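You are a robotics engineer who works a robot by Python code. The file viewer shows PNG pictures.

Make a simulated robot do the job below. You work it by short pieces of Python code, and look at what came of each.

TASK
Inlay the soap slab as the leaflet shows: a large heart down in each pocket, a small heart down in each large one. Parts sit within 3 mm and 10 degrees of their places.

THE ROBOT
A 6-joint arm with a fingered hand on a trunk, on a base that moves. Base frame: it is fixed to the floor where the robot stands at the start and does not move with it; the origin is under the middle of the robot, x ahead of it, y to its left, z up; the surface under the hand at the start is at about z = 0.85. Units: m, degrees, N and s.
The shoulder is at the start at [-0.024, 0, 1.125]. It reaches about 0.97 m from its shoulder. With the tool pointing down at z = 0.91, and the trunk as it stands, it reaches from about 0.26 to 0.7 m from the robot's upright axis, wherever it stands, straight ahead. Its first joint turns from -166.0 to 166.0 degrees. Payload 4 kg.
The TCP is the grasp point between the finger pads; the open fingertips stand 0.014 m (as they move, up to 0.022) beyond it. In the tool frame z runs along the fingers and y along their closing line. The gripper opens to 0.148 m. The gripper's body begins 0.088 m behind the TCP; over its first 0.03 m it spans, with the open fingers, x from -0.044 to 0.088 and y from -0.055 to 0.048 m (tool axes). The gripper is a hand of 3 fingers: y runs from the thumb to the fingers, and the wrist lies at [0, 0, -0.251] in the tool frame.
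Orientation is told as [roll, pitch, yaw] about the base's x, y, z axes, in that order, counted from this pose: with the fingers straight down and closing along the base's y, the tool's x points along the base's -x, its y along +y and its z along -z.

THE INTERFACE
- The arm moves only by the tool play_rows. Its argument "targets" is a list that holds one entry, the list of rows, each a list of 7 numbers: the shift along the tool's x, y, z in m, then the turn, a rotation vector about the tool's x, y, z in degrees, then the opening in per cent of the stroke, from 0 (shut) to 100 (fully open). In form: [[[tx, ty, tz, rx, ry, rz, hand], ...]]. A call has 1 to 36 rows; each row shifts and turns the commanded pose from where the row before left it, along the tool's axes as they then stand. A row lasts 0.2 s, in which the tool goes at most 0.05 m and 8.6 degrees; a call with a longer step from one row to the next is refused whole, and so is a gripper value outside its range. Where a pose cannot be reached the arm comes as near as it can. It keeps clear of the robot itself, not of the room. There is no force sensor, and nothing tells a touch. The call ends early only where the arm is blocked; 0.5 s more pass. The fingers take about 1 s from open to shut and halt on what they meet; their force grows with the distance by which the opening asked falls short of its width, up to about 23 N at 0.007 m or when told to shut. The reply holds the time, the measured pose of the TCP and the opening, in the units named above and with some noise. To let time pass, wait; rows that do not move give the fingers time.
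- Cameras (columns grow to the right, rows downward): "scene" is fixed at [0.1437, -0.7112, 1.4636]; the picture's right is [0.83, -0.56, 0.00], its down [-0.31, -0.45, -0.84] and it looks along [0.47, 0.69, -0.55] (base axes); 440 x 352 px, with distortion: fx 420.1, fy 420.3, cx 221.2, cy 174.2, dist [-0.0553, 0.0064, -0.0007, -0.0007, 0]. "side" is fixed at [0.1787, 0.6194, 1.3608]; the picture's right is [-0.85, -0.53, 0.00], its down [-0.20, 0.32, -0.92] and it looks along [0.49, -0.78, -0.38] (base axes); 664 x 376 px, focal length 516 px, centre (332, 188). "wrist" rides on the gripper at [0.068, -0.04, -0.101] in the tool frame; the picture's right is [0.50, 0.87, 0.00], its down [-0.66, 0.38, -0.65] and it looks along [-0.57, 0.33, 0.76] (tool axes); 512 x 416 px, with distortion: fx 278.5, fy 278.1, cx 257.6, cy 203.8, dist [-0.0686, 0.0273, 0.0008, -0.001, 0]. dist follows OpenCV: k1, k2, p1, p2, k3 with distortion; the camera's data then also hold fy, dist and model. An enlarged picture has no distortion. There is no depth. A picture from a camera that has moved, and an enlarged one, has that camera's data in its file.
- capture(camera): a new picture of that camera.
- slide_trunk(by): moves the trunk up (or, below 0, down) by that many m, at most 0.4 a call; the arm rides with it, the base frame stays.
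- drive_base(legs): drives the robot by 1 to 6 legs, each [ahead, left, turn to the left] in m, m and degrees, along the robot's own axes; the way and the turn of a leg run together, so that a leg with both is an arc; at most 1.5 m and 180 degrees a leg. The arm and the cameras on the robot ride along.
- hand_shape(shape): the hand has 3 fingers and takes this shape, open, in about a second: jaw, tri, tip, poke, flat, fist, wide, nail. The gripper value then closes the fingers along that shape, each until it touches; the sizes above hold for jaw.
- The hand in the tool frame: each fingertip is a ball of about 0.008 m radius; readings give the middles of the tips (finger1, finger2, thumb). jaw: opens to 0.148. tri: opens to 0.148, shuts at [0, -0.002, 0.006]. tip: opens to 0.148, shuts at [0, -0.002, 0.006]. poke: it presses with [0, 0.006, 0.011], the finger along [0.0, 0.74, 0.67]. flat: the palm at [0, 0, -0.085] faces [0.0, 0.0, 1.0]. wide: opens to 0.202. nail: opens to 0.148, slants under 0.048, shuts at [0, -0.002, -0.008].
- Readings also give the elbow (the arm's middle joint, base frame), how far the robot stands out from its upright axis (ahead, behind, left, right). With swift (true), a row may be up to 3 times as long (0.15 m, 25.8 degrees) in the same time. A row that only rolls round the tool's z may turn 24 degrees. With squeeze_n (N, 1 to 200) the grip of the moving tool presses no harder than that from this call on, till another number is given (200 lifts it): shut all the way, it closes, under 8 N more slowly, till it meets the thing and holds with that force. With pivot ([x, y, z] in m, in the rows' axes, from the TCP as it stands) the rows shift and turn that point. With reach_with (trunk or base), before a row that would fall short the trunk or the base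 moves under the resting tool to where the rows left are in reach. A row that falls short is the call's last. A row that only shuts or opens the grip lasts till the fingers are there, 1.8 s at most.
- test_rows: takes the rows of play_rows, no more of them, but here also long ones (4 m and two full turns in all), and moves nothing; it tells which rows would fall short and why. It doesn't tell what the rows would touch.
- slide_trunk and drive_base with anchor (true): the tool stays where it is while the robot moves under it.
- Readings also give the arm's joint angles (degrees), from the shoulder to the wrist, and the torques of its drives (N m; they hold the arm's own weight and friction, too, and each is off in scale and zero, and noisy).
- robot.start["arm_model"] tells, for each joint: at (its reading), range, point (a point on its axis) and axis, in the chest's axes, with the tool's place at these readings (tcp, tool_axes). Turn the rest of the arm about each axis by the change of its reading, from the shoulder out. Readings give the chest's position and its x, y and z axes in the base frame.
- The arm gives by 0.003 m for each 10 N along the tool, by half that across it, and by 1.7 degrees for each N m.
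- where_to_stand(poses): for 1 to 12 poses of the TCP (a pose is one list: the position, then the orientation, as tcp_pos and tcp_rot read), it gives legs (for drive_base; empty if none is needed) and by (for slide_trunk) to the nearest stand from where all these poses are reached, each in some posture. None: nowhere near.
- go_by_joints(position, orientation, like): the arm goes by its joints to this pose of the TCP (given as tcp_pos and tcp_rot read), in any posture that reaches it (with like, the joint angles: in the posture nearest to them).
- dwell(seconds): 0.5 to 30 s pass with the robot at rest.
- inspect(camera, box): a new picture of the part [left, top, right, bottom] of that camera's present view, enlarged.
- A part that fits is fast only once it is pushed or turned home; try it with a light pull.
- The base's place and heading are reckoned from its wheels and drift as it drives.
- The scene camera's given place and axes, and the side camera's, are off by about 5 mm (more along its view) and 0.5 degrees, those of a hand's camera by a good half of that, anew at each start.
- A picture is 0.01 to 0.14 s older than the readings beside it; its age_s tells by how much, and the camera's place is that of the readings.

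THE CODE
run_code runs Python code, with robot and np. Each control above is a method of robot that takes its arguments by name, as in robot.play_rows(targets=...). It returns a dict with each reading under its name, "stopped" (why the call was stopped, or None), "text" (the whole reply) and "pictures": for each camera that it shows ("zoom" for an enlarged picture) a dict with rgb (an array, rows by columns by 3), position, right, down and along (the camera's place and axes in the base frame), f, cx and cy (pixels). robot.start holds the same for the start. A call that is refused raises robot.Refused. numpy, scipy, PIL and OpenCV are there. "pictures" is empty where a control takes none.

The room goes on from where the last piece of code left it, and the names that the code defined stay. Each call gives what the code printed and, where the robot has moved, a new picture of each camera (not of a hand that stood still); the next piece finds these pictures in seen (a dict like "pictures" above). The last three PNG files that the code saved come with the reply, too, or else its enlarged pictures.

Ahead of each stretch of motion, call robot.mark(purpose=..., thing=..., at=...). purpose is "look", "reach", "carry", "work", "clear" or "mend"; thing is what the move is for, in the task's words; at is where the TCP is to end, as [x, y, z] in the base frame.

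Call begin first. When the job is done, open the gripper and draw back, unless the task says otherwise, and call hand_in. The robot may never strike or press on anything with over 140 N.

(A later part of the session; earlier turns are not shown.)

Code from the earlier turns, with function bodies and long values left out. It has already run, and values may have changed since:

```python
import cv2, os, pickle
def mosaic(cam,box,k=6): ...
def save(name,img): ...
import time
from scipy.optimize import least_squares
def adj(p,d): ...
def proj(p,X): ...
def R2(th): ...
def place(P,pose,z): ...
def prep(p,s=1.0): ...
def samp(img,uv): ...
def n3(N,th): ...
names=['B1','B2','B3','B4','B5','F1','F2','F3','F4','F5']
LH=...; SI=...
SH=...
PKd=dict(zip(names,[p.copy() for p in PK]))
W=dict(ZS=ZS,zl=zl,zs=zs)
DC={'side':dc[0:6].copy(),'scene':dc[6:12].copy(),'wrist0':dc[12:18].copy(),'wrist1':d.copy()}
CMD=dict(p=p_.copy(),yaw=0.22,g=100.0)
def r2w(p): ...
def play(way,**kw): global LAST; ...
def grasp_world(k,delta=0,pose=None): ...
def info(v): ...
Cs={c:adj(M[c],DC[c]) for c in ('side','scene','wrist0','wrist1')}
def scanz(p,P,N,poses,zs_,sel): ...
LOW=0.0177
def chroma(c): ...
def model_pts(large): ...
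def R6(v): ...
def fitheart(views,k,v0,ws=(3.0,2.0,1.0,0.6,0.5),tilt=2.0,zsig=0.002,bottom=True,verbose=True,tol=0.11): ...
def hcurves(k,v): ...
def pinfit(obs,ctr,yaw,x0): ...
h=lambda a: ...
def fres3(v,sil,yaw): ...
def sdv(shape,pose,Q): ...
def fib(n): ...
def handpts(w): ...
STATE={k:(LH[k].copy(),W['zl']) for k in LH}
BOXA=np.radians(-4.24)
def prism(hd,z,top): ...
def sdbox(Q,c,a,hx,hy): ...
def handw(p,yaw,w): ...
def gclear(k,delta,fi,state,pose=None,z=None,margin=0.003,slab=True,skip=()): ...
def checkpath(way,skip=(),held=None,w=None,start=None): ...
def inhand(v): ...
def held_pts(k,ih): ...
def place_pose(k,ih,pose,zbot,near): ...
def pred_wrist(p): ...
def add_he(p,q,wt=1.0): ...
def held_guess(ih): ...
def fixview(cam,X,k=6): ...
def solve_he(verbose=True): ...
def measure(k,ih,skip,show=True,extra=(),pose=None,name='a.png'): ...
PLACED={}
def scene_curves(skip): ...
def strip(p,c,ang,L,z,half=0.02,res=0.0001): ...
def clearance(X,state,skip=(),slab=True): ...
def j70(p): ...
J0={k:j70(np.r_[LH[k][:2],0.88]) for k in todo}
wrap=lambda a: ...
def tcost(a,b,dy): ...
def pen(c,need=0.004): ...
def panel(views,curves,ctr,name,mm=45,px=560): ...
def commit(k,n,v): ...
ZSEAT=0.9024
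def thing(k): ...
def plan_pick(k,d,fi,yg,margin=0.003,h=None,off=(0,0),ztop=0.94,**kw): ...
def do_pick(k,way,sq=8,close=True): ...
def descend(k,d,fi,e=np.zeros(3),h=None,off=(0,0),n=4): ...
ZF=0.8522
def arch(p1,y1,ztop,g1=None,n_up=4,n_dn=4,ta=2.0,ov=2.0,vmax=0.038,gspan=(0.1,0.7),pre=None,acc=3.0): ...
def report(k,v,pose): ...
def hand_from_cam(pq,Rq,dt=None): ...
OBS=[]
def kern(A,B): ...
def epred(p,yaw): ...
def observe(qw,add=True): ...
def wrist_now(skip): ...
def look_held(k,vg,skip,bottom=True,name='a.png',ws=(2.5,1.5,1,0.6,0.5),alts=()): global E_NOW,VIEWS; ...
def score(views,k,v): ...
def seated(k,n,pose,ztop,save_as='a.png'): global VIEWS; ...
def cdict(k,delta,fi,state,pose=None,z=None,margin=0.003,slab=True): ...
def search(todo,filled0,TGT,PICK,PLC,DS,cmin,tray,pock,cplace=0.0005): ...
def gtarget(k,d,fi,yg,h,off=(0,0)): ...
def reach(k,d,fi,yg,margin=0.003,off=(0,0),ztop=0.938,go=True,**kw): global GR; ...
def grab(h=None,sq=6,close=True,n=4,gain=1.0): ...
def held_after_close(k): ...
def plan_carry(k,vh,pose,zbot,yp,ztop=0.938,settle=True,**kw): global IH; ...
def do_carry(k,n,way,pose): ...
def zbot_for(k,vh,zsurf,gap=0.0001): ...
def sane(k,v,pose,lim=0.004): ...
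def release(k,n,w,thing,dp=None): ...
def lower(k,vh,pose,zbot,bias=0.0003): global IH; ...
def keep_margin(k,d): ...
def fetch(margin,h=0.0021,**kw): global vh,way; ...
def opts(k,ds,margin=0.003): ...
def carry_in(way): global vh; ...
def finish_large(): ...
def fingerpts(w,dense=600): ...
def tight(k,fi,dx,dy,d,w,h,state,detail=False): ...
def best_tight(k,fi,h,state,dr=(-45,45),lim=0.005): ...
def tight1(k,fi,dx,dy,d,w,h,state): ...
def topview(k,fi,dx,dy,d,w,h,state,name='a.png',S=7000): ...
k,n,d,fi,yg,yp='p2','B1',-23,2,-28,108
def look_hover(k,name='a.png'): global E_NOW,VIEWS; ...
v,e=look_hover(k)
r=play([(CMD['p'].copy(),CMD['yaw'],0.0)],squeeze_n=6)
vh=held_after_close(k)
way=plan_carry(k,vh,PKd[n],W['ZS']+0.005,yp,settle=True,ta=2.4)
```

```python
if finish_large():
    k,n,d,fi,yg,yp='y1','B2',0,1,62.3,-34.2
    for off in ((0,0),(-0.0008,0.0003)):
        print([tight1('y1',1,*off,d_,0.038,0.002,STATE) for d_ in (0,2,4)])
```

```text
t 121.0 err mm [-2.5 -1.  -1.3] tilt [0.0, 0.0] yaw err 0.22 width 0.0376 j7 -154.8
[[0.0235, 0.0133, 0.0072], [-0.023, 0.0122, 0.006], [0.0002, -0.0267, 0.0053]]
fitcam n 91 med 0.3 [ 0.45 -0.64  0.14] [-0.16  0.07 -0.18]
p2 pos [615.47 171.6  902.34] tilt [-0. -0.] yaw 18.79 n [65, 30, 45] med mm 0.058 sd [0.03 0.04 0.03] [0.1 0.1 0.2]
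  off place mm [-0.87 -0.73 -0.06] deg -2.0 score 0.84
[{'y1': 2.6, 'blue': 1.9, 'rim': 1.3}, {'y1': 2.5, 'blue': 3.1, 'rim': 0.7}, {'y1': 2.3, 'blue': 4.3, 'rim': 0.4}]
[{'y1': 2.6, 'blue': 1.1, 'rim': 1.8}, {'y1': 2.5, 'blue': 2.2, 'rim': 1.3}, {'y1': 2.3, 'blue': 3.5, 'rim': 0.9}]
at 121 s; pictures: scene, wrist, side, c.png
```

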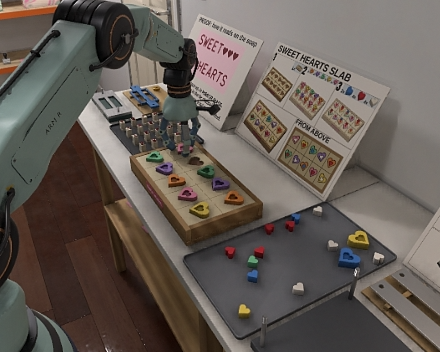

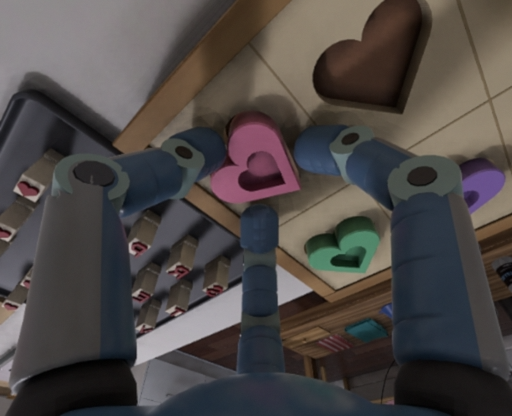

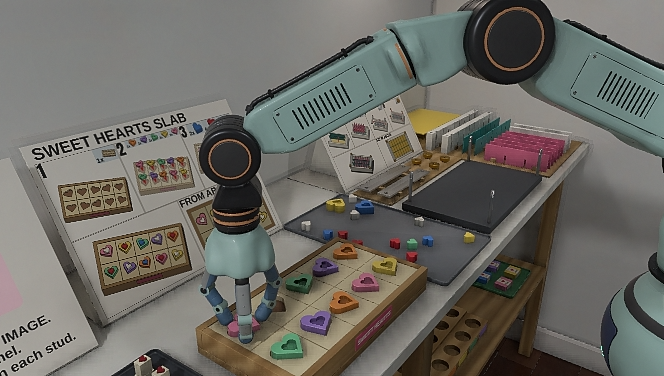

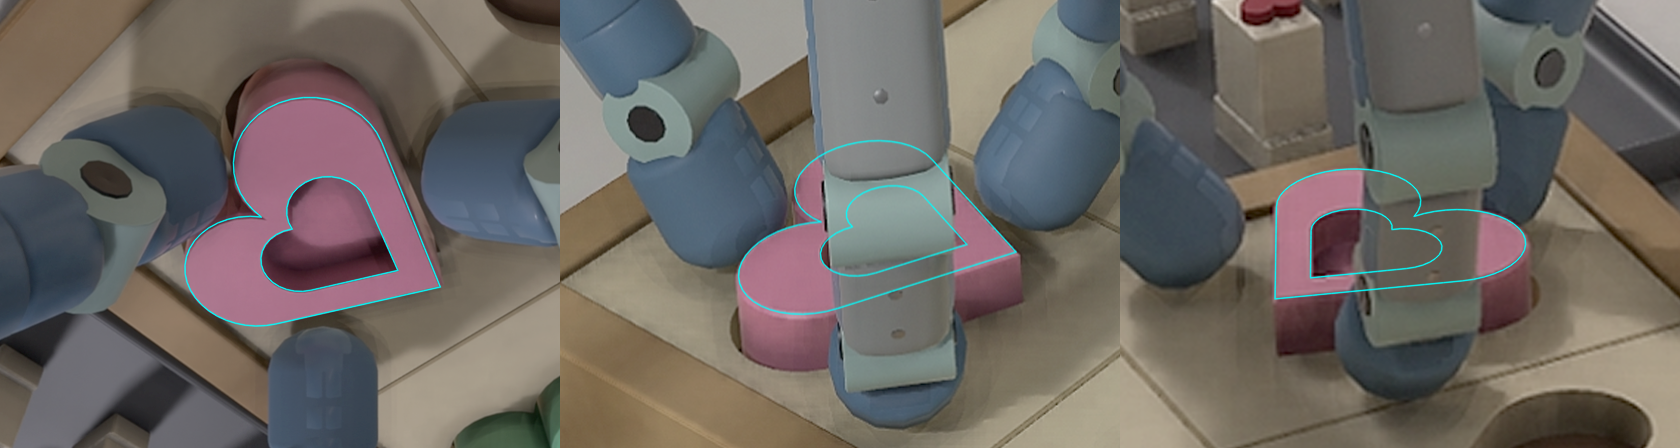

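```python
d=2; yg=64.3
fetch(keep_margin(k,d),h=0.0022,off=(-0.0008,0.0003))
```

```text
clear 1p2 6p2 14p2 17p2 18g2 17g2 19g2 24g2 25box 29box 35box 47box 59box 62rim 65rim 51rim 23y1 15y1 11y1
y1 rows 19 0.038 2.9 every row is in reach
t 125.2 err mm [-3.2 -0.7 -0.7] tilt [0.1, 0.1] yaw err 0.19 width 0.0377 j7 -162.9
[[0.0226, 0.0142, 0.0065], [-0.023, 0.0122, 0.006], [0.0002, -0.0267, 0.0053]]
fitcam n 162 med 0.37 [ 0.42  0.16 -0.5 ] [0.03 0.24 0.06]
y1 pos [ 754.18 -316.17  870.2 ] tilt [-0.1  0. ] yaw 92.02 n [69, 71, 39] med mm 0.06 sd [0.03 0.03 0.03] [0.1 0.1 0.1]
  heart off its known place mm [-0.07  0.02 -0.01] deg -0.3
  hand off aim mm [ 1.16 -1.34 -0.47] foreseen [ 2.09 -1.01 -0.93] yaw 0.11
descend by [  0.8   0.3 -23.3] -0.3
clear 8y1 4y1 2y1 1rim
t 127.1 err mm [-0.3 -0.7 -0.4] tilt [0.1, -0.1] yaw err 0.28 width 0.0279 j7 -162.8
[[0.0188, 0.0112, 0.0062], [-0.0196, 0.0113, 0.0059], [0.0, -0.0212, 0.0057]]
fitcam n 106 med 0.23 [ 0.11 -0.5   0.28] [-0.24  0.04 -0.12]
y1 pos [ 753.45 -314.98  870.41] tilt [-0.5  0.4] yaw 92.59 n [70, 76, 33] med mm 0.077 sd [0.03 0.03 0.03] [0.1 0.2 0.2]
  off guess mm [-0.73  1.19 -0.3 ] deg 0.6 | wrist alone differs [-0.07  0.17 -0.19] score 0.88
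  hand off aim mm [ 1.42 -0.96 -0.91] foreseen [ 1.63 -1.17 -0.7 ] yaw 0.11
clear 4blue 13blue 30blue 58rim 68rim 68rim 61rim 41box 30box 25box 24box 18v1 17g2 16g2 16g2 14g2 10slab 5slab
y1 rows 18 0.037 7.9 every row is in reach
at 127 s; pictures: scene, wrist, side, b.png, a.png
```

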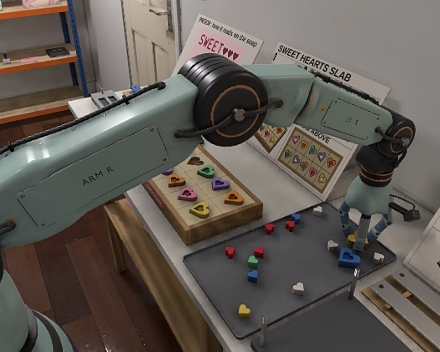

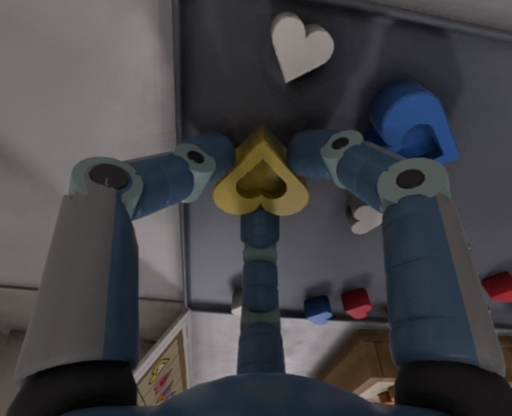

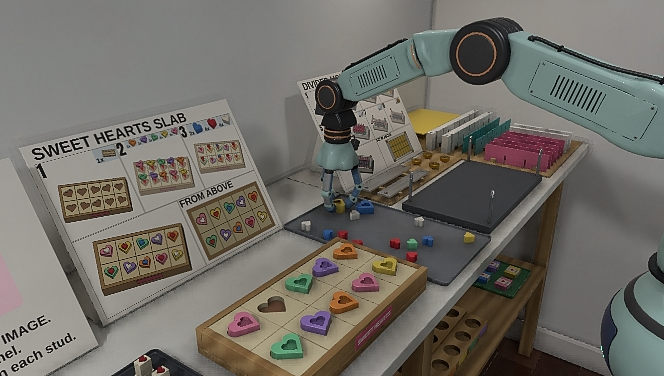

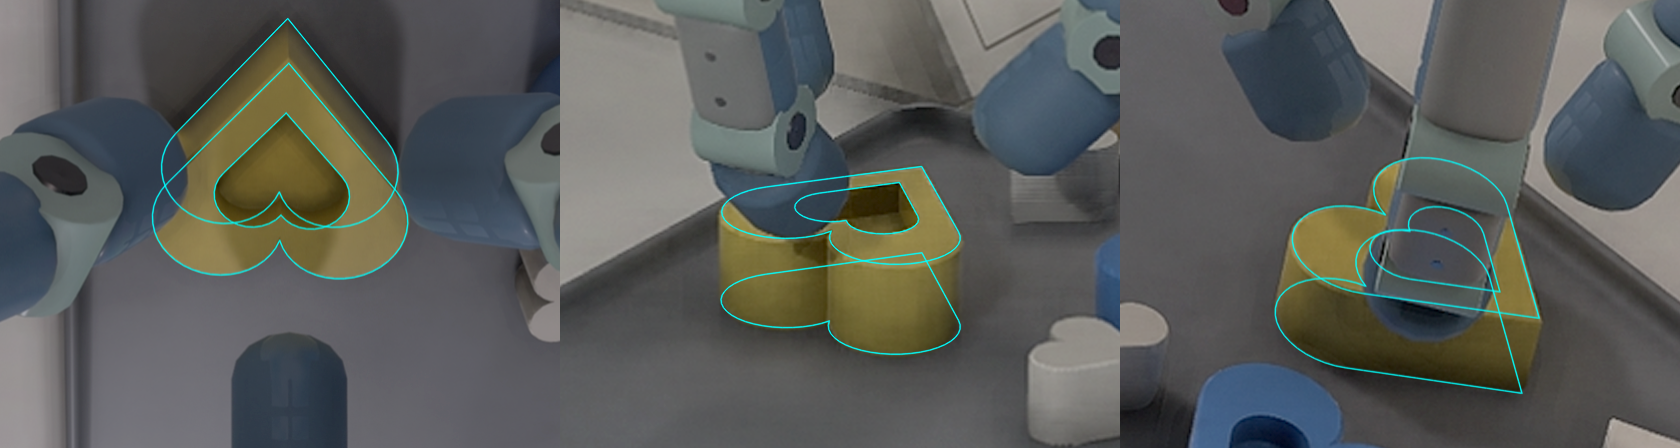

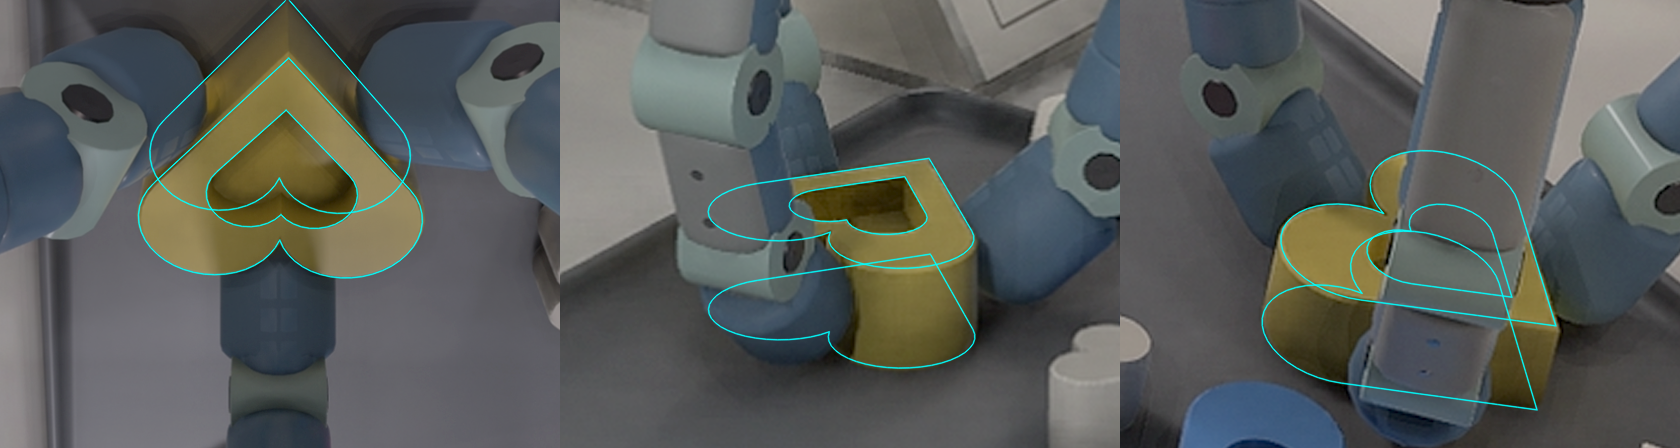

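```python
vh=do_carry(k,n,way,PKd[n]); os.replace('a.png','b.png')
if sane(k,vh,PKd[n]): vh=lower(k,vh,PKd[n],W['ZS']-0.0009,bias=0.0)
```

```text
t 131.0 err mm [-1.2  0.5 -1.7] tilt [-0.2, -0.2] yaw err 0.16 width 0.0282 j7 -22.2
[[0.018, 0.0108, 0.0061], [-0.0196, 0.0113, 0.0059], [0.0, -0.0212, 0.0057]]
fitcam n 38 med 0.3 [0.41 0.24 0.28] [-0.1   0.11 -0.25]
y1 pos [613.21 104.72 915.11] tilt [0.2 0.6] yaw -3.53 n [83, 42, 37] med mm 0.085 sd [0.04 0.03 0.04] [0.2 0.1 0.1]
  off guess mm [0.95 0.4  0.3 ] deg 0.7 | wrist alone differs [ 0.17  0.02 -0.24] score 0.91
  hand off aim mm [ 0.66  2.79 -1.19] foreseen [ 0.1   2.21 -1.27] yaw 0.25
  vs target: bottom centre off mm [0.93 0.25] yaw 0.66 bottom z 897.78
correction mm [-0.96 -0.23 -6.21] deg -0.66 tangential 0.31
t 131.9 err mm [-1.7 -0.6 -0.3] tilt [-0.2, -0.2] yaw err 0.22 width 0.0282 j7 -21.6
[[0.018, 0.0108, 0.0061], [-0.0196, 0.0113, 0.0059], [0.0, -0.0212, 0.0057]]
fitcam n 27 med 0.43 [-0.54 -1.01  0.98] [-0.    0.04  0.14]
y1 pos [611.66 103.71 907.85] tilt [0.6 1.1] yaw -5.19 n [65, 28, 29] med mm 0.098 sd [0.06 0.03 0.07] [0.2 0.2 0.2]
  off guess mm [-0.61 -0.68 -1.04] deg -1.0 | wrist alone differs [ 0.11 -0.04 -0.19] score 0.89
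  hand off aim mm [ 0.23  2.04 -2.63] foreseen [ 0.35  2.46 -1.23] yaw -0.08
  vs target: bottom centre off mm [-0.77 -0.45] yaw -1.0 bottom z 890.6
  radial, tangential residual -0.77 -0.4
at 132 s; pictures: scene, wrist, side, b.png, a.png
```

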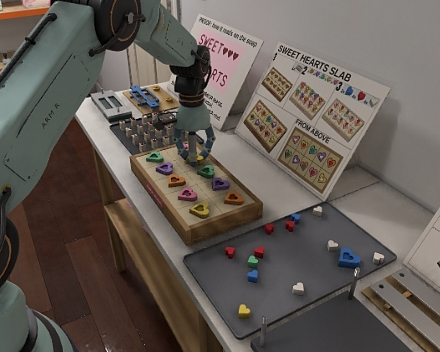

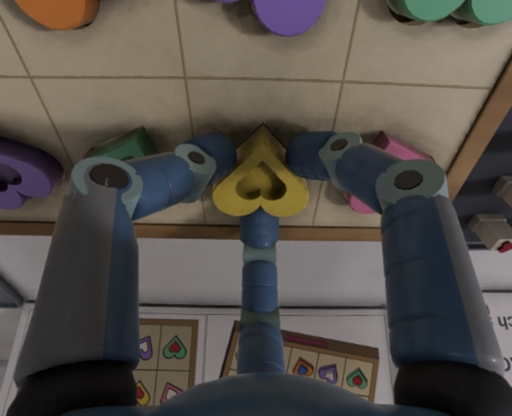

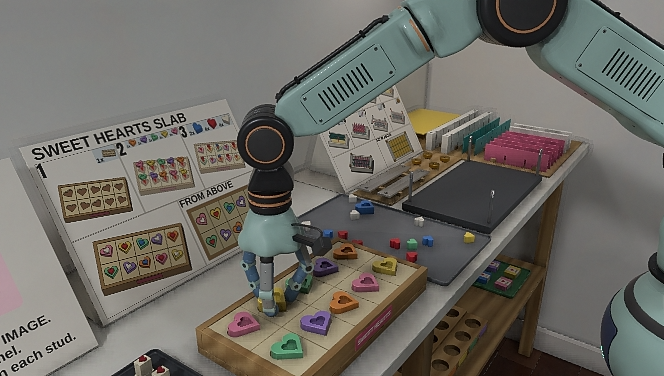

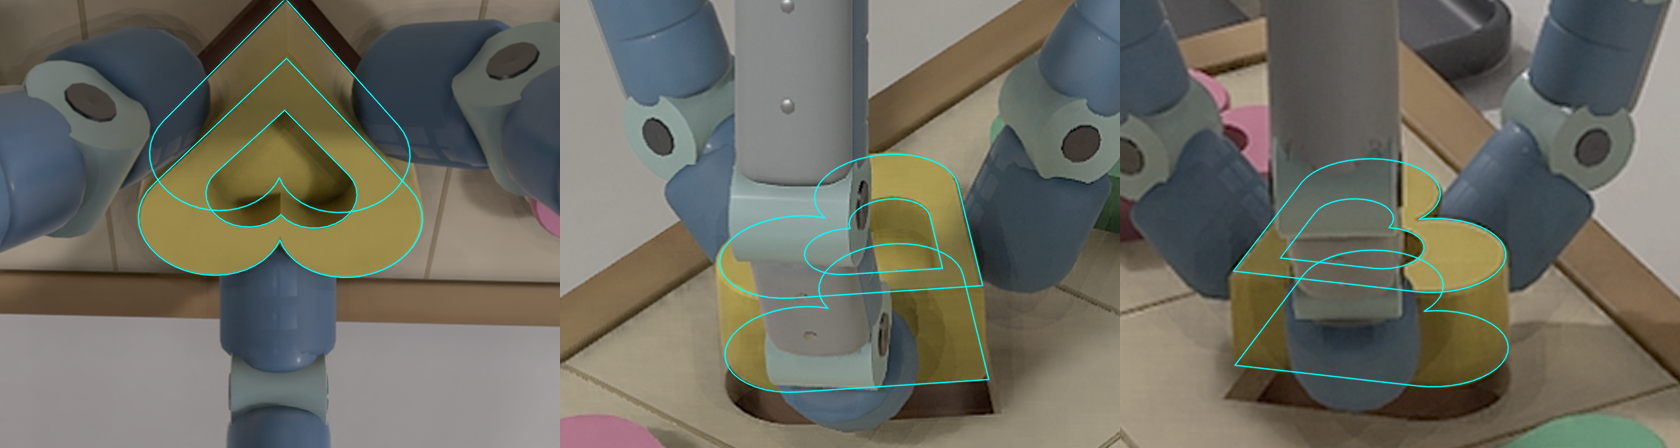

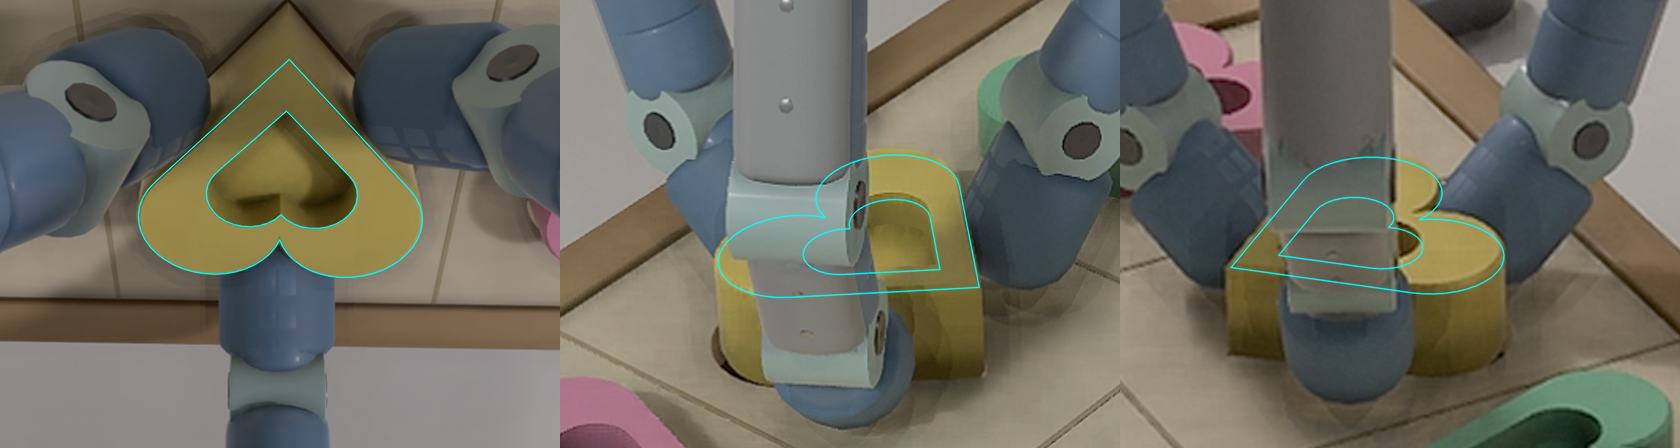

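```python
OBS.pop(); OBS.pop()
print(finish_large())
v=fitheart(VIEWS[1:],k,np.array([*STATE[k][0][:2],ZSEAT,0,0,STATE[k][0][2]]),ws=(1.5,1,0.6,0.5),bottom=False,tilt=0.5)
panel(VIEWS,hcurves(k,v)[:-1],v[:3],'a.png')
```

```text
t 132.9 err mm [-1.7 -0.7 -0.1] tilt [-0.2, -0.2] yaw err 0.22 width 0.0365 j7 -21.7
[[0.0232, 0.0139, 0.0063], [-0.0226, 0.0124, 0.0057], [0.0002, -0.0266, 0.0069]]
fitcam n 29 med 0.3 [-0.15 -2.91  0.48] [-1.07  0.06 -0.31]
y1 pos [611.67 104.34 902.26] tilt [0.1 0.1] yaw -4.26 n [72, 45, 30] med mm 0.083 sd [0.04 0.03 0.04] [0.1 0.1 0.2]
  off place mm [-0.43 -0.12 -0.14] deg -0.1 score 0.89
True
y1 pos [611.75 104.48 902.37] tilt [-0.   0.2] yaw -4.5 n [45, 32] med mm 0.077 sd [0.04 0.06 0.04] [0.2 0.2 0.2]
at 133 s; pictures: scene, wrist, side, c.png, a.png
```

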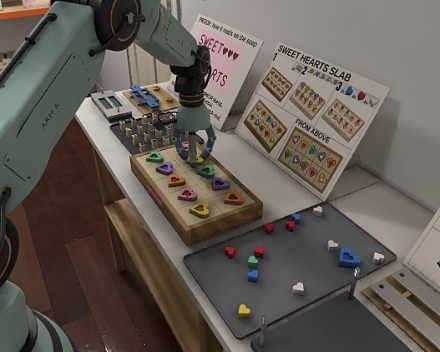

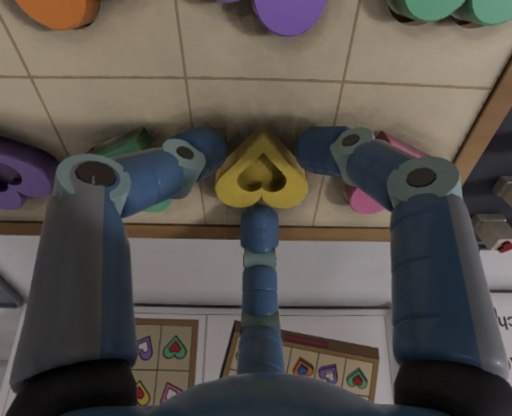

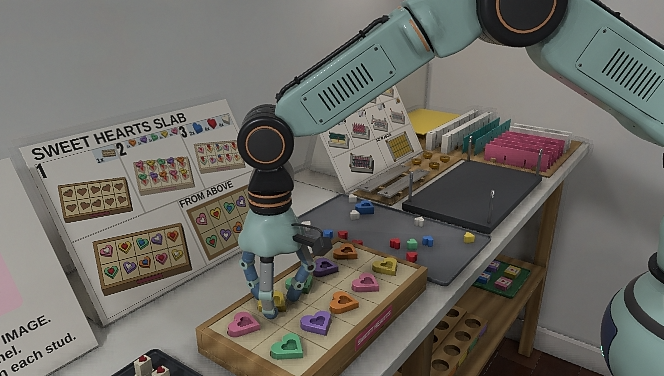

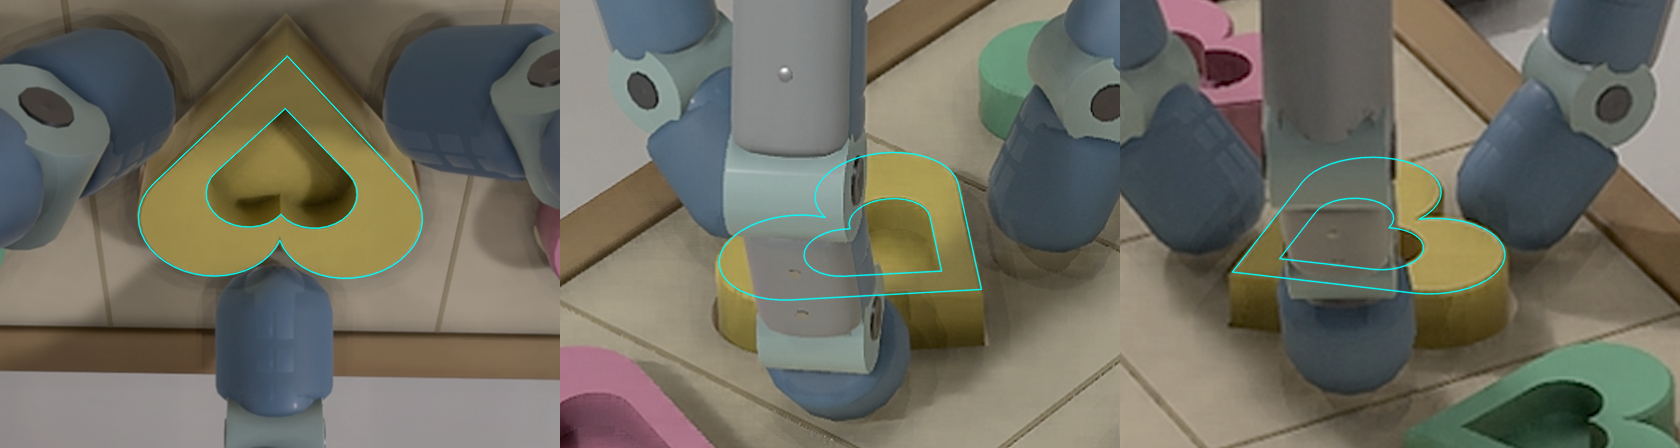

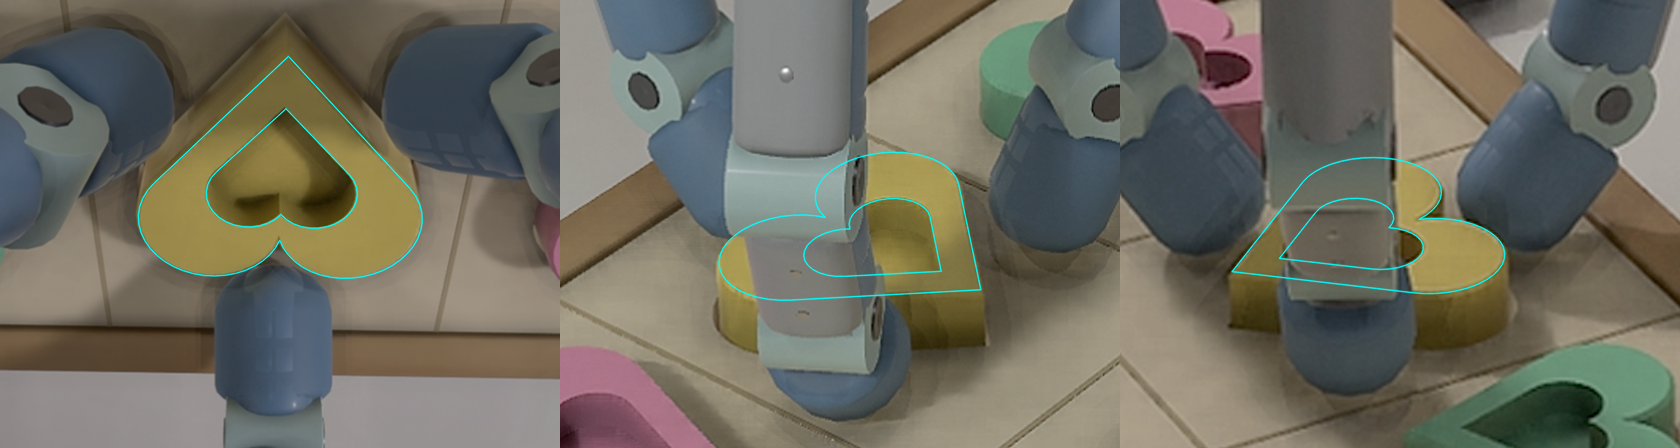

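```python
STATE[k]=(v[[0,1,5]],ZSEAT)
ms=adj(mosaic('side',[290,190,490,262],k=6),DC['side']); mc=adj(mosaic('scene',[215,198,395,330],k=6),DC['scene'])
for j in list(SH)+['blue']:
    po,top=STATE[j]; vg=np.array([*po[:2],top,0,0,po[2]])
    v=fitheart([ms,mc,Cs['wrist1']],j,vg,ws=(1.5,1,0.6,0.5),tilt=0.1,zsig=0.0001,verbose=False); v2_=fitheart([ms,mc],j,vg,ws=(1.5,1,0.6,0.5),tilt=0.1,zsig=0.0001,verbose=False)
    print(j,((v[:3]-vg[:3])*1e3).round(2),np.degrees(v[5]-vg[5]).round(1),'| now only',((v2_[:3]-vg[:3])*1e3).round(2),np.degrees(v2_[5]-vg[5]).round(1))
    if np.linalg.norm(v2_[:2]-v[:2])>0.0003 or abs(v2_[5]-v[5])>0.04: v=v2_
    STATE[j]=(v[[0,1,5]],top)
def ridges(p,X,T,w=5):
    img=prep(p); uv=proj(p,X); t=proj(p,X+1e-4*T)-uv; t/=np.linalg.norm(t,axis=1,keepdims=True); n=np.c_[t[:,1],-t[:,0]]
    sc=np.median(p['f']/np.maximum((X-p['position'])@p['along'],0.05))*1e-3; hw=max(2,int(round(sc*0.9*2)))
    s=np.arange(-w-hw/2-1,w+hw/2+1.01,0.5); rgb=np.mean([samp(img,uv[:,None,:]+s[None,:,None]*n[:,None,:]+k*t[:,None,:]) for k in(-2,0,2)],0); pr=rgb.mean(2)
    g=(pr[:,:-2*hw]+pr[:,2*hw:])/2-pr[:,hw:-hw]; ss=s[hw:-hw]; i=g[:,1:-1].argmax(1)+1; a=np.arange(len(i)); y0,y1,y2=g[a,i-1],g[a,i],g[a,i+1]
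    den=y0-2*y1+y2; off=np.where(den<-1e-6,0.5*(y0-y2)/np.where(den<-1e-6,den,-1),0).clip(-1,1); e=uv+(ss[i]+0.5*off)[:,None]*n
    H,Wd=img.shape[:2]; L,Rr=rgb[a,i],rgb[a,i+2*hw]; slab=lambda c:(np.linalg.norm(chroma(c)-chroma((150,138,112)),axis=1)<0.05)
    ok=(y1>2.5)&(y1>=y0)&(y1>=y2)&slab(L)&slab(Rr)&(abs(L.mean(1)-Rr.mean(1))<y1*1.2)&(uv[:,0]>12)&(uv[:,0]<Wd-12)&(uv[:,1]>12)&(uv[:,1]<H-12)
    return e,n,ok,y1
def gridpts(g):
    c,a,pitch=g[:2],g[2],g[3]; P=[np.c_[np.zeros(110),np.linspace(-0.158,0.158,110)]]; T=[np.tile([0,1.],(110,1))]
    for j in (-1.5,-0.5,0.5,1.5): P.append(np.c_[np.linspace(-0.081,0.081,56),np.full(56,j*pitch)]); T.append(np.tile([1.,0],(56,1)))
    P=np.vstack(P);T=np.vstack(T); return place(P,[*c,a],W['ZS']),n3(T,a)
G=np.array([0.5569,0.0435,BOXA,0.0646])
for w_ in (6,3):
    X,T=gridpts(G); ob=[(p,ridges(p,X,T,w_)) for p in Cs.values()]
    s=least_squares(lambda g:np.concatenate([((proj(p,gridpts(g)[0])-o[0])*o[1]).sum(1)[o[2]] for p,o in ob]),G,loss='cauchy',f_scale=0.5,x_scale=1e-3); G=s.x
    print(G,np.degrees(G[2]),[int(o[2].sum()) for p,o in ob],np.median(abs(s.fun)))
GX,GT=gridpts(G)
```

```text
w1 [-0.12 -0.01  0.01] 0.1 | now only [-0.16  0.    0.01] 0.2
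b1 [-0.06 -0.07  0.03] -0.6 | now only [ 0.03  0.11 -0.01] -1.2
r1 [-0.   -0.02 -0.12] 0.2 | now only [ 0.05 -0.32 -0.09] 1.1
r2 [ 0.   -0.03 -0.01] -0.3 | now only [-0.04  0.02  0.  ] 0.1
r3 [ 0.06 -0.1   0.01] -0.3 | now only [ 0.08 -0.17  0.02] -0.2
r4 [ 0.06 -0.05 -0.12] 0.0 | now only [ 0.09 -0.12 -0.14] -0.0
gs [-0.02 -0.02 -0.01] -0.1 | now only [-0.02 -0.02 -0.01] -0.0
b2 [ 0.   -0.02 -0.1 ] 0.2 | now only [-0.02 -0.07 -0.11] 0.0
ys [-0.05 -0.05  0.03] 0.2 | now only [-0.05 -0.05  0.03] 0.2
w2 [-0.   -0.03 -0.01] 0.2 | now only [ 0.03 -0.05 -0.01] 0.1
w3 [-0.01  0.   -0.  ] 0.2 | now only [-0.03  0.   -0.  ] 0.4
w4 [ 0.01 -0.07  0.04] 0.1 | now only [-0.1   0.05  0.08] -0.2
blue [ 0.04 -0.01 -0.02] 0.0 | now only [ 0.05 -0.   -0.01] -0.0
[ 0.55690709  0.04381756 -0.07375434  0.06450588] -4.225812337094701 [334, 334, 334, 290] 0.06267076019011575
[ 0.55690723  0.04381626 -0.07377072  0.06450648] -4.226750858086389 [333, 334, 334, 290] 0.06111210022499807
at 133 s; pictures: 870_zoom.png, 871_zoom.png, 872_zoom.png
```

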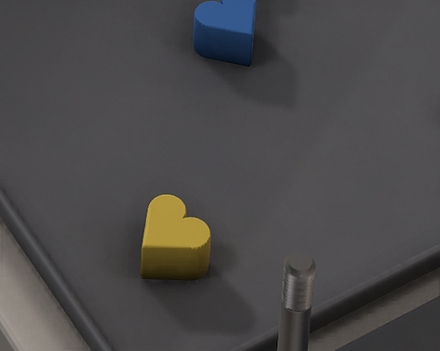

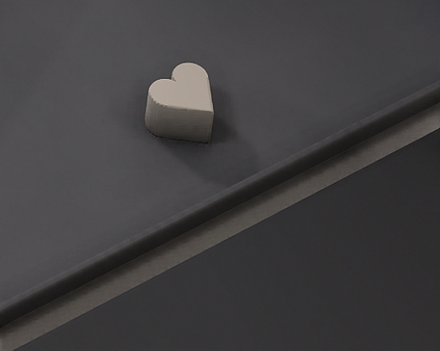

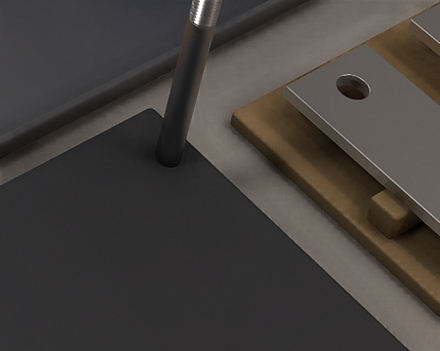

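```python
TS={j:s_ for j,s_ in STATE.items() if j not in PLACED}
def table(k,state,ds=range(-60,60,10),m=0.002,h=0.0003):
    print(k,round(np.degrees(state[k][0][2])))
    for d_ in ds:
        wd=grasp_world(k,d_,state[k][0])[2]; o=[]
        for f_ in range(3):
            t=tight1(k,f_,0,0,d_,wd+2*m,h,state); t.pop(k,None); o.append(min([(c,j) for j,c in t.items()]+[(9,'')]))
        print('  ',d_,o)
for j in ('w1','b1','r1','r2','w4','r4','w3','b2','r3'):
    table(j,{a:b for a,b in TS.items() if not (j=='b1' and a=='r1')},ds=range(-60,60,15) if j in('w3','b2','r3') else range(-60,60,10))
save('a.png',np.vstack([np.hstack([topview(j,1,0,0,d_,grasp_world(j,d_)[2]+0.004,0.0003,TS,S=9000)[100:700,100:700] for j,d_ in r_]) for r_ in ([('w1',-30),('b1',-30),('r1',15)],[('r2',-25),('w4',15),('r4',45)])]))
```

```text
w1 87
   -60 [(2.3, 'rim'), (2.3, 'rim'), (2.7, 'rim')]
   -50 [(-0.3, 'rim'), (-0.3, 'rim'), (-0.0, 'rim')]
   -40 [(-1.6, 'rim'), (-1.6, 'rim'), (-1.7, 'rim')]
   -30 [(-2.7, 'rim'), (-2.7, 'rim'), (-2.5, 'rim')]
   -20 [(-2.8, 'rim'), (-2.8, 'rim'), (-2.7, 'rim')]
   -10 [(-2.9, 'rim'), (-2.9, 'rim'), (-2.6, 'rim')]
   0 [(-2.2, 'rim'), (-2.2, 'rim'), (-2.4, 'rim')]
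   10 [(-2.9, 'rim'), (-2.9, 'rim'), (-2.6, 'rim')]
   20 [(-2.8, 'rim'), (-2.8, 'rim'), (-2.6, 'rim')]
   30 [(-2.3, 'rim'), (-2.3, 'rim'), (-2.3, 'rim')]
   40 [(-1.5, 'rim'), (-1.5, 'rim'), (-1.3, 'rim')]
   50 [(0.0, 'rim'), (0.0, 'rim'), (0.3, 'rim')]
b1 -182
   -60 [(-4.7, 'rim'), (-4.7, 'rim'), (-4.3, 'rim')]
   -50 [(-3.7, 'rim'), (-3.7, 'rim'), (-3.5, 'rim')]
   -40 [(-2.3, 'rim'), (-2.3, 'rim'), (-2.0, 'rim')]
   -30 [(-0.7, 'rim'), (-0.6, 'rim'), (-0.7, 'rim')]
   -20 [(-1.8, 'rim'), (-1.8, 'rim'), (-1.8, 'rim')]
   -10 [(-2.9, 'rim'), (-2.8, 'rim'), (-2.9, 'rim')]
   0 [(-3.9, 'rim'), (-3.6, 'rim'), (-3.9, 'rim')]
   10 [(-4.6, 'rim'), (-4.3, 'rim'), (-4.6, 'rim')]
   20 [(-5.1, 'rim'), (-4.5, 'rim'), (-5.1, 'rim')]
   30 [(-5.3, 'rim'), (-4.7, 'rim'), (-5.3, 'rim')]
   40 [(-5.3, 'rim'), (-4.7, 'rim'), (-5.3, 'rim')]
   50 [(-5.2, 'rim'), (-4.6, 'rim'), (-5.2, 'rim')]
r1 -180
   -60 [(-7.7, 'b1'), (-7.8, 'b1'), (-7.7, 'b1')]
   -50 [(-10.6, 'b1'), (-10.6, 'b1'), (-10.6, 'b1')]
   -40 [(-12.1, 'b1'), (-11.4, 'b1'), (-12.1, 'b1')]
   -30 [(-11.5, 'b1'), (-12.0, 'b1'), (-11.5, 'b1')]
   -20 [(-12.1, 'b1'), (-11.6, 'b1'), (-12.1, 'b1')]
   -10 [(-9.4, 'b1'), (-9.6, 'b1'), (-9.4, 'b1')]
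   0 [(-2.3, 'b1'), (-1.5, 'b1'), (-2.3, 'b1')]
   10 [(0.9, 'rim'), (2.6, 'b1'), (0.9, 'rim')]
   20 [(0.2, 'rim'), (1.8, 'rim'), (0.2, 'rim')]
   30 [(0.2, 'rim'), (1.2, 'rim'), (0.2, 'rim')]
   40 [(-0.7, 'b1'), (-0.8, 'b1'), (-0.8, 'b1')]
   50 [(-4.4, 'b1'), (-4.5, 'b1'), (-4.5, 'b1')]
r2 -69
   -60 [(-5.2, 'rim'), (-4.7, 'rim'), (-5.2, 'rim')]
   -50 [(-4.7, 'rim'), (-4.3, 'rim'), (-4.7, 'rim')]
   -40 [(-3.7, 'rim'), (-3.4, 'rim'), (-3.7, 'rim')]
   -30 [(-1.9, 'rim'), (-1.7, 'rim'), (-1.9, 'rim')]
   -20 [(-1.8, 'rim'), (-2.1, 'rim'), (-2.1, 'rim')]
   -10 [(-3.0, 'rim'), (-3.3, 'rim'), (-3.3, 'rim')]
   0 [(-3.8, 'rim'), (-4.1, 'rim'), (-4.1, 'rim')]
   10 [(-4.1, 'rim'), (-4.6, 'rim'), (-4.6, 'rim')]
   20 [(-4.5, 'rim'), (-4.9, 'rim'), (-4.9, 'rim')]
   30 [(-4.6, 'rim'), (-5.2, 'rim'), (-5.2, 'rim')]
   40 [(-4.7, 'rim'), (-5.4, 'rim'), (-5.4, 'rim')]
   50 [(-4.7, 'rim'), (-5.3, 'rim'), (-5.3, 'rim')]
w4 -106
   -60 [(-4.4, 'rim'), (-4.9, 'rim'), (-4.9, 'rim')]
   -50 [(-3.6, 'rim'), (-3.9, 'rim'), (-3.9, 'rim')]
   -40 [(-4.7, 'rim'), (-4.7, 'rim'), (-4.3, 'rim')]
   -30 [(-5.3, 'rim'), (-5.3, 'rim'), (-4.7, 'rim')]
   -20 [(-5.5, 'rim'), (-5.5, 'rim'), (-4.7, 'rim')]
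   -10 [(-5.5, 'rim'), (-5.5, 'rim'), (-4.7, 'rim')]
   0 [(-5.5, 'rim'), (-5.5, 'rim'), (-4.8, 'rim')]
   10 [(-5.5, 'rim'), (-5.5, 'rim'), (-4.7, 'rim')]
   20 [(-5.5, 'rim'), (-5.5, 'rim'), (-4.7, 'rim')]
   30 [(-5.5, 'rim'), (-5.5, 'rim'), (-4.7, 'rim')]
   40 [(-5.5, 'rim'), (-5.5, 'rim'), (-4.7, 'rim')]
   50 [(-5.4, 'rim'), (-5.4, 'rim'), (-4.7, 'rim')]
r4 84
   -60 [(9, ''), (9, ''), (9, '')]
   -50 [(4.0, 'gs'), (3.8, 'gs'), (3.8, 'gs')]
   -40 [(0.1, 'gs'), (0.1, 'gs'), (0.1, 'gs')]
   -30 [(-3.4, 'gs'), (-3.7, 'gs'), (-3.7, 'gs')]
   -20 [(-7.0, 'gs'), (-7.5, 'gs'), (-7.5, 'gs')]
   -10 [(-10.1, 'gs'), (-10.3, 'gs'), (-10.3, 'gs')]
   0 [(-11.2, 'gs'), (-10.9, 'gs'), (-10.9, 'gs')]
   10 [(-11.6, 'gs'), (-11.2, 'gs'), (-11.2, 'gs')]
   20 [(-9.9, 'gs'), (-9.4, 'gs'), (-9.4, 'gs')]
   30 [(-1.7, 'gs'), (-3.0, 'gs'), (-3.0, 'gs')]
   40 [(1.2, 'gs'), (0.8, 'gs'), (0.8, 'gs')]
   50 [(5.5, 'gs'), (5.5, 'gs'), (5.5, 'gs')]
w3 11
   -60 [(-2.9, 'blue'), (-2.9, 'blue'), (-2.7, 'blue')]
   -45 [(4.3, 'blue'), (4.3, 'blue'), (4.3, 'blue')]
   -30 [(9, ''), (9, ''), (9, '')]
   -15 [(-1.6, 'blue'), (0.3, 'blue'), (-1.6, 'blue')]
   0 [(-6.9, 'blue'), (-4.5, 'blue'), (-6.9, 'blue')]
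   15 [(-10.6, 'blue'), (-8.8, 'blue'), (-10.6, 'blue')]
   30 [(-11.4, 'blue'), (-9.9, 'blue'), (-11.4, 'blue')]
   45 [(-8.6, 'blue'), (-7.8, 'blue'), (-8.6, 'blue')]
b2 90
   -60 [(-3.8, 'gs'), (-3.8, 'gs'), (-2.4, 'gs')]
   -45 [(-7.4, 'gs'), (-7.4, 'gs'), (-4.9, 'gs')]
   -30 [(-6.5, 'gs'), (-6.5, 'gs'), (-3.9, 'gs')]
   -15 [(-3.4, 'gs'), (-3.4, 'gs'), (-1.1, 'gs')]
   0 [(0.6, 'gs'), (0.6, 'gs'), (2.2, 'gs')]
   15 [(9, ''), (9, ''), (9, '')]
   30 [(9, ''), (9, ''), (9, '')]
   45 [(2.9, 'gs'), (3.1, 'gs'), (2.9, 'gs')]
r3 -185
   -60 [(4.9, 'rim'), (4.9, 'rim'), (9, '')]
   -45 [(9, ''), (9, ''), (9, '')]
   -30 [(9, ''), (9, ''), (9, '')]
   -15 [(9, ''), (4.8, 'gs'), (4.8, 'gs')]
   0 [(6.0, 'rim'), (4.2, 'gs'), (4.2, 'gs')]
   15 [(3.4, 'rim'), (5.3, 'gs'), (3.4, 'rim')]
   30 [(2.6, 'rim'), (5.7, 'rim'), (2.6, 'rim')]
   45 [(3.1, 'rim'), (9, ''), (3.1, 'rim')]
at 133 s; pictures: a.png
```

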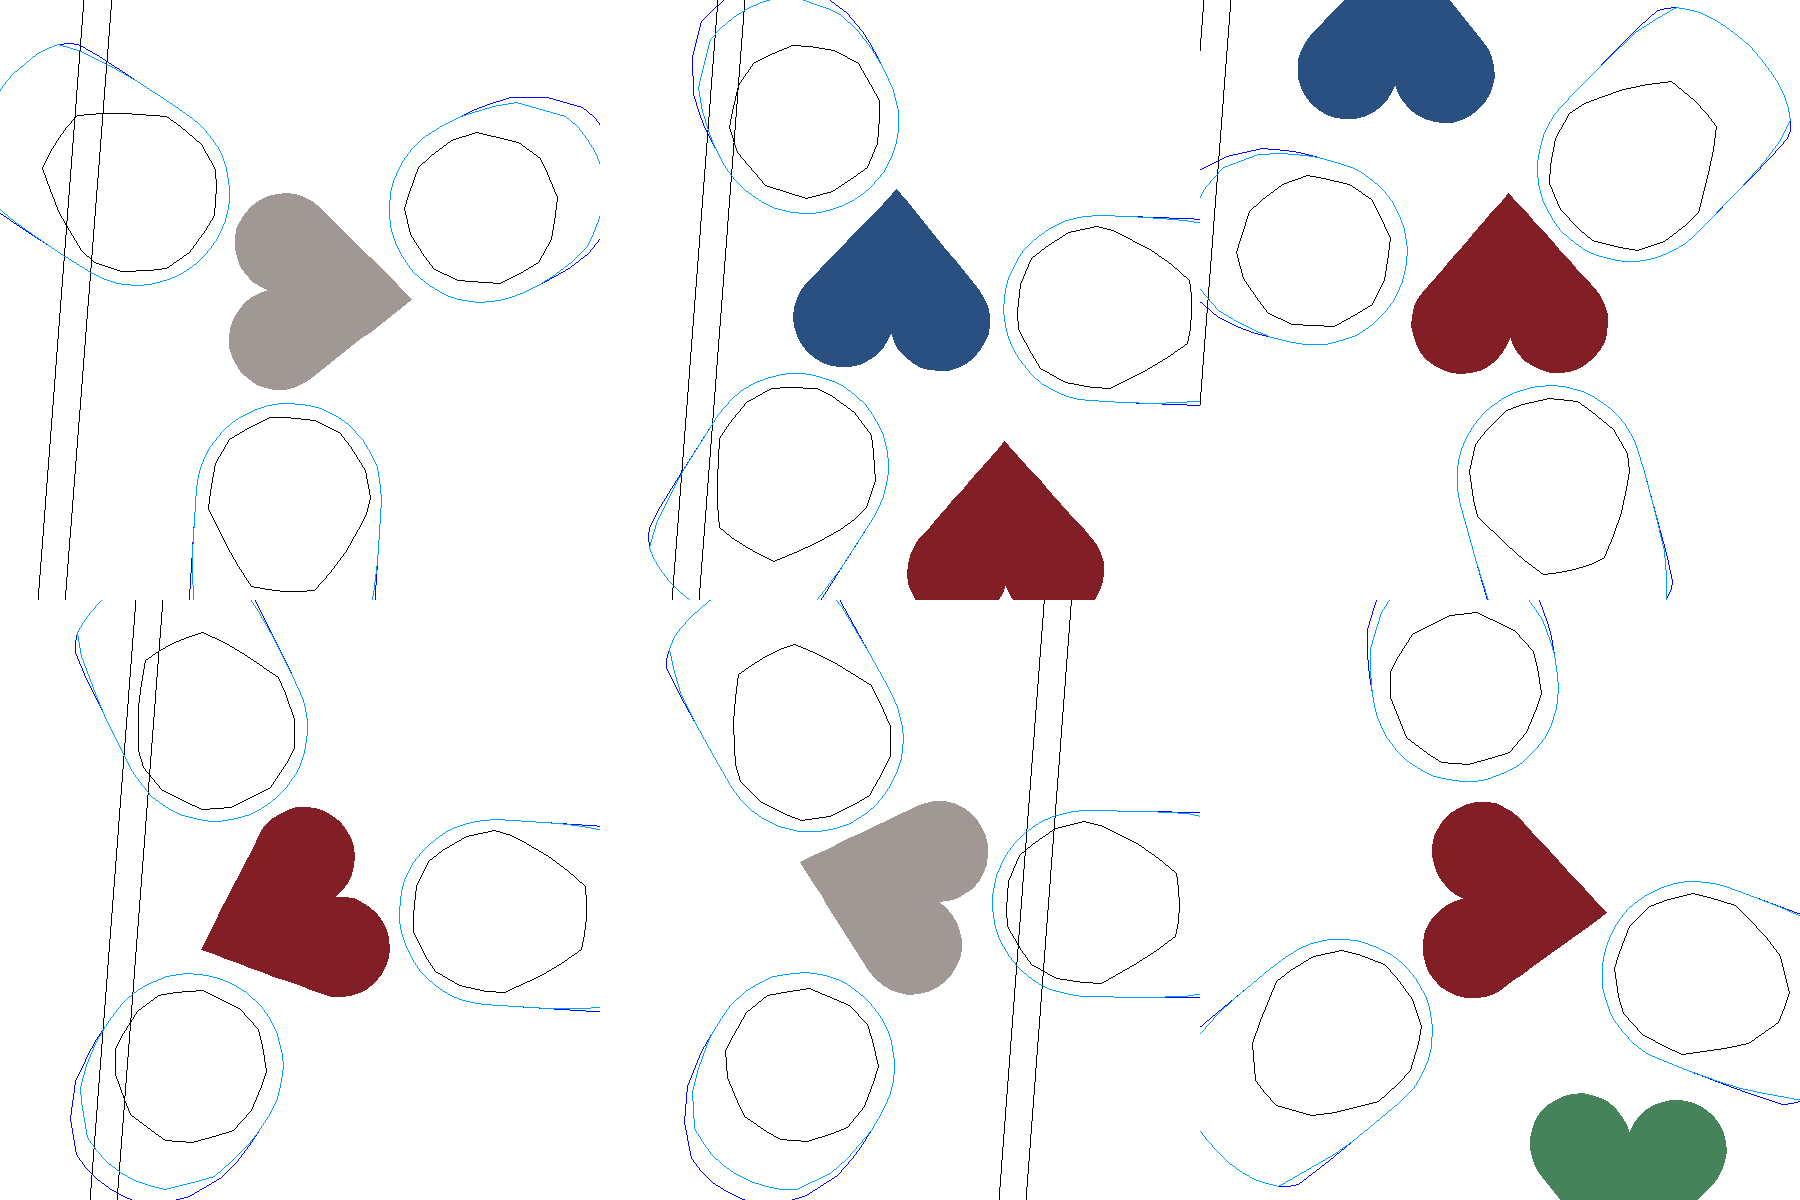

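```python
DEL={'w1':0,'w2':0,'w3':-25,'w4':0,'r1':15,'r2':-20,'r3':0,'r4':10,'b1':-20,'b2':12}
def recess(n):
    j=[a for a in PLACED if PLACED[a]==n and a in LH][0]; po=STATE[j][0]
    return np.r_[po[:2]+R2(po[2])@[SI[3],0],po[2]]
RC={n_:recess(n_) for n_ in names}
todo=list(DEL); DS=sorted(set(DEL.values())); PICK={}
for j in todo:
    for d_ in DS:
        for f_ in range(3):
            if d_!=DEL[j] or (j=='r1' and f_!=1): PICK[j,d_,f_]={'no':-1}; continue
            c=cdict(j,d_,f_,{},pose=STATE[j][0]); c={a:b-0.008 for a,b in c.items() if a not in('rim','plate')}
            if j=='b1': c['r1']=-1
            PICK[j,d_,f_]=c
            if min(c.values())<0.01 and min(c.values())>-1: print(j,f_,min((round(float(b)*1e3+8),a) for a,b in c.items()))
PLC2={(n_,0,f_):{'x':0.01} for n_ in names for f_ in range(3)}
J0.update({j:j70(np.r_[STATE[j][0][:2],0.88]) for j in todo})
TGT2={'w':['B1','B4','F2','F5'],'r':['B2','B5','F1','F4'],'b':['B3','F3']}
def first_step(first):
    pass
TRAY={j:STATE[j][0] for j in todo}
t0=time.time()
PICK0={key:dict(v_) for key,v_ in PICK.items()}
for j in todo:
    if j not in('w2','r3'):
        for f_ in range(3): PICK0[j,DEL[j],f_].update({'w2':-1,'r3':-1})
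beam=search(todo,[],TGT2,PICK0,PLC2,DS,{},TRAY,RC); print(time.time()-t0)
```

```text
58.1
   ('w2', 'B4', 0, 0, -55.0, -129.5, 75.3, 10.0)
   ('r3', 'F4', 0, 2, -94.6, 86.8, 11.2, 10.0)
   ('r4', 'B5', 10, 1, 64.3, -34.2, 33.5, 10.0)
   ('w3', 'F5', -25, 1, -44.2, -59.0, 92.8, 10.0)
   ('b2', 'B3', 12, 0, -48.5, -178.8, 82.0, 10.0)
   ('r1', 'B2', 15, 1, -194.5, -34.5, 26.0, 10.0)
   ('w4', 'F2', 0, 2, -15.9, 60.1, 18.9, 10.0)
   ('w1', 'B1', 0, 1, 56.6, -11.2, 27.6, 10.0)
   ('b1', 'F3', -20, 0, 7.7, -129.0, 20.1, 10.0)
   ('r2', 'F1', -20, 1, -118.6, -34.4, 11.5, 10.0)
58.3
   ('w2', 'B4', 0, 0, -55.0, -129.5, 75.3, 10.0)
   ('r3', 'F4', 0, 2, -94.6, 86.8, 11.2, 10.0)
   ('r4', 'B5', 10, 1, 64.3, -34.2, 33.5, 10.0)
   ('w3', 'F5', -25, 1, -44.2, -59.0, 92.8, 10.0)
   ('b2', 'B3', 12, 0, -48.5, -178.8, 82.0, 10.0)
   ('r1', 'B2', 15, 1, -194.5, -34.5, 26.0, 10.0)
   ('b1', 'F3', -20, 0, 7.7, -129.0, 20.1, 10.0)
   ('r2', 'F1', -20, 1, -118.6, -34.4, 11.5, 10.0)
   ('w4', 'F2', 0, 2, -15.9, 60.1, 18.9, 10.0)
   ('w1', 'B1', 0, 1, 56.6, -11.2, 27.6, 10.0)
14.336240530014038
at 133 s; pictures: none, as the robot has not moved
```

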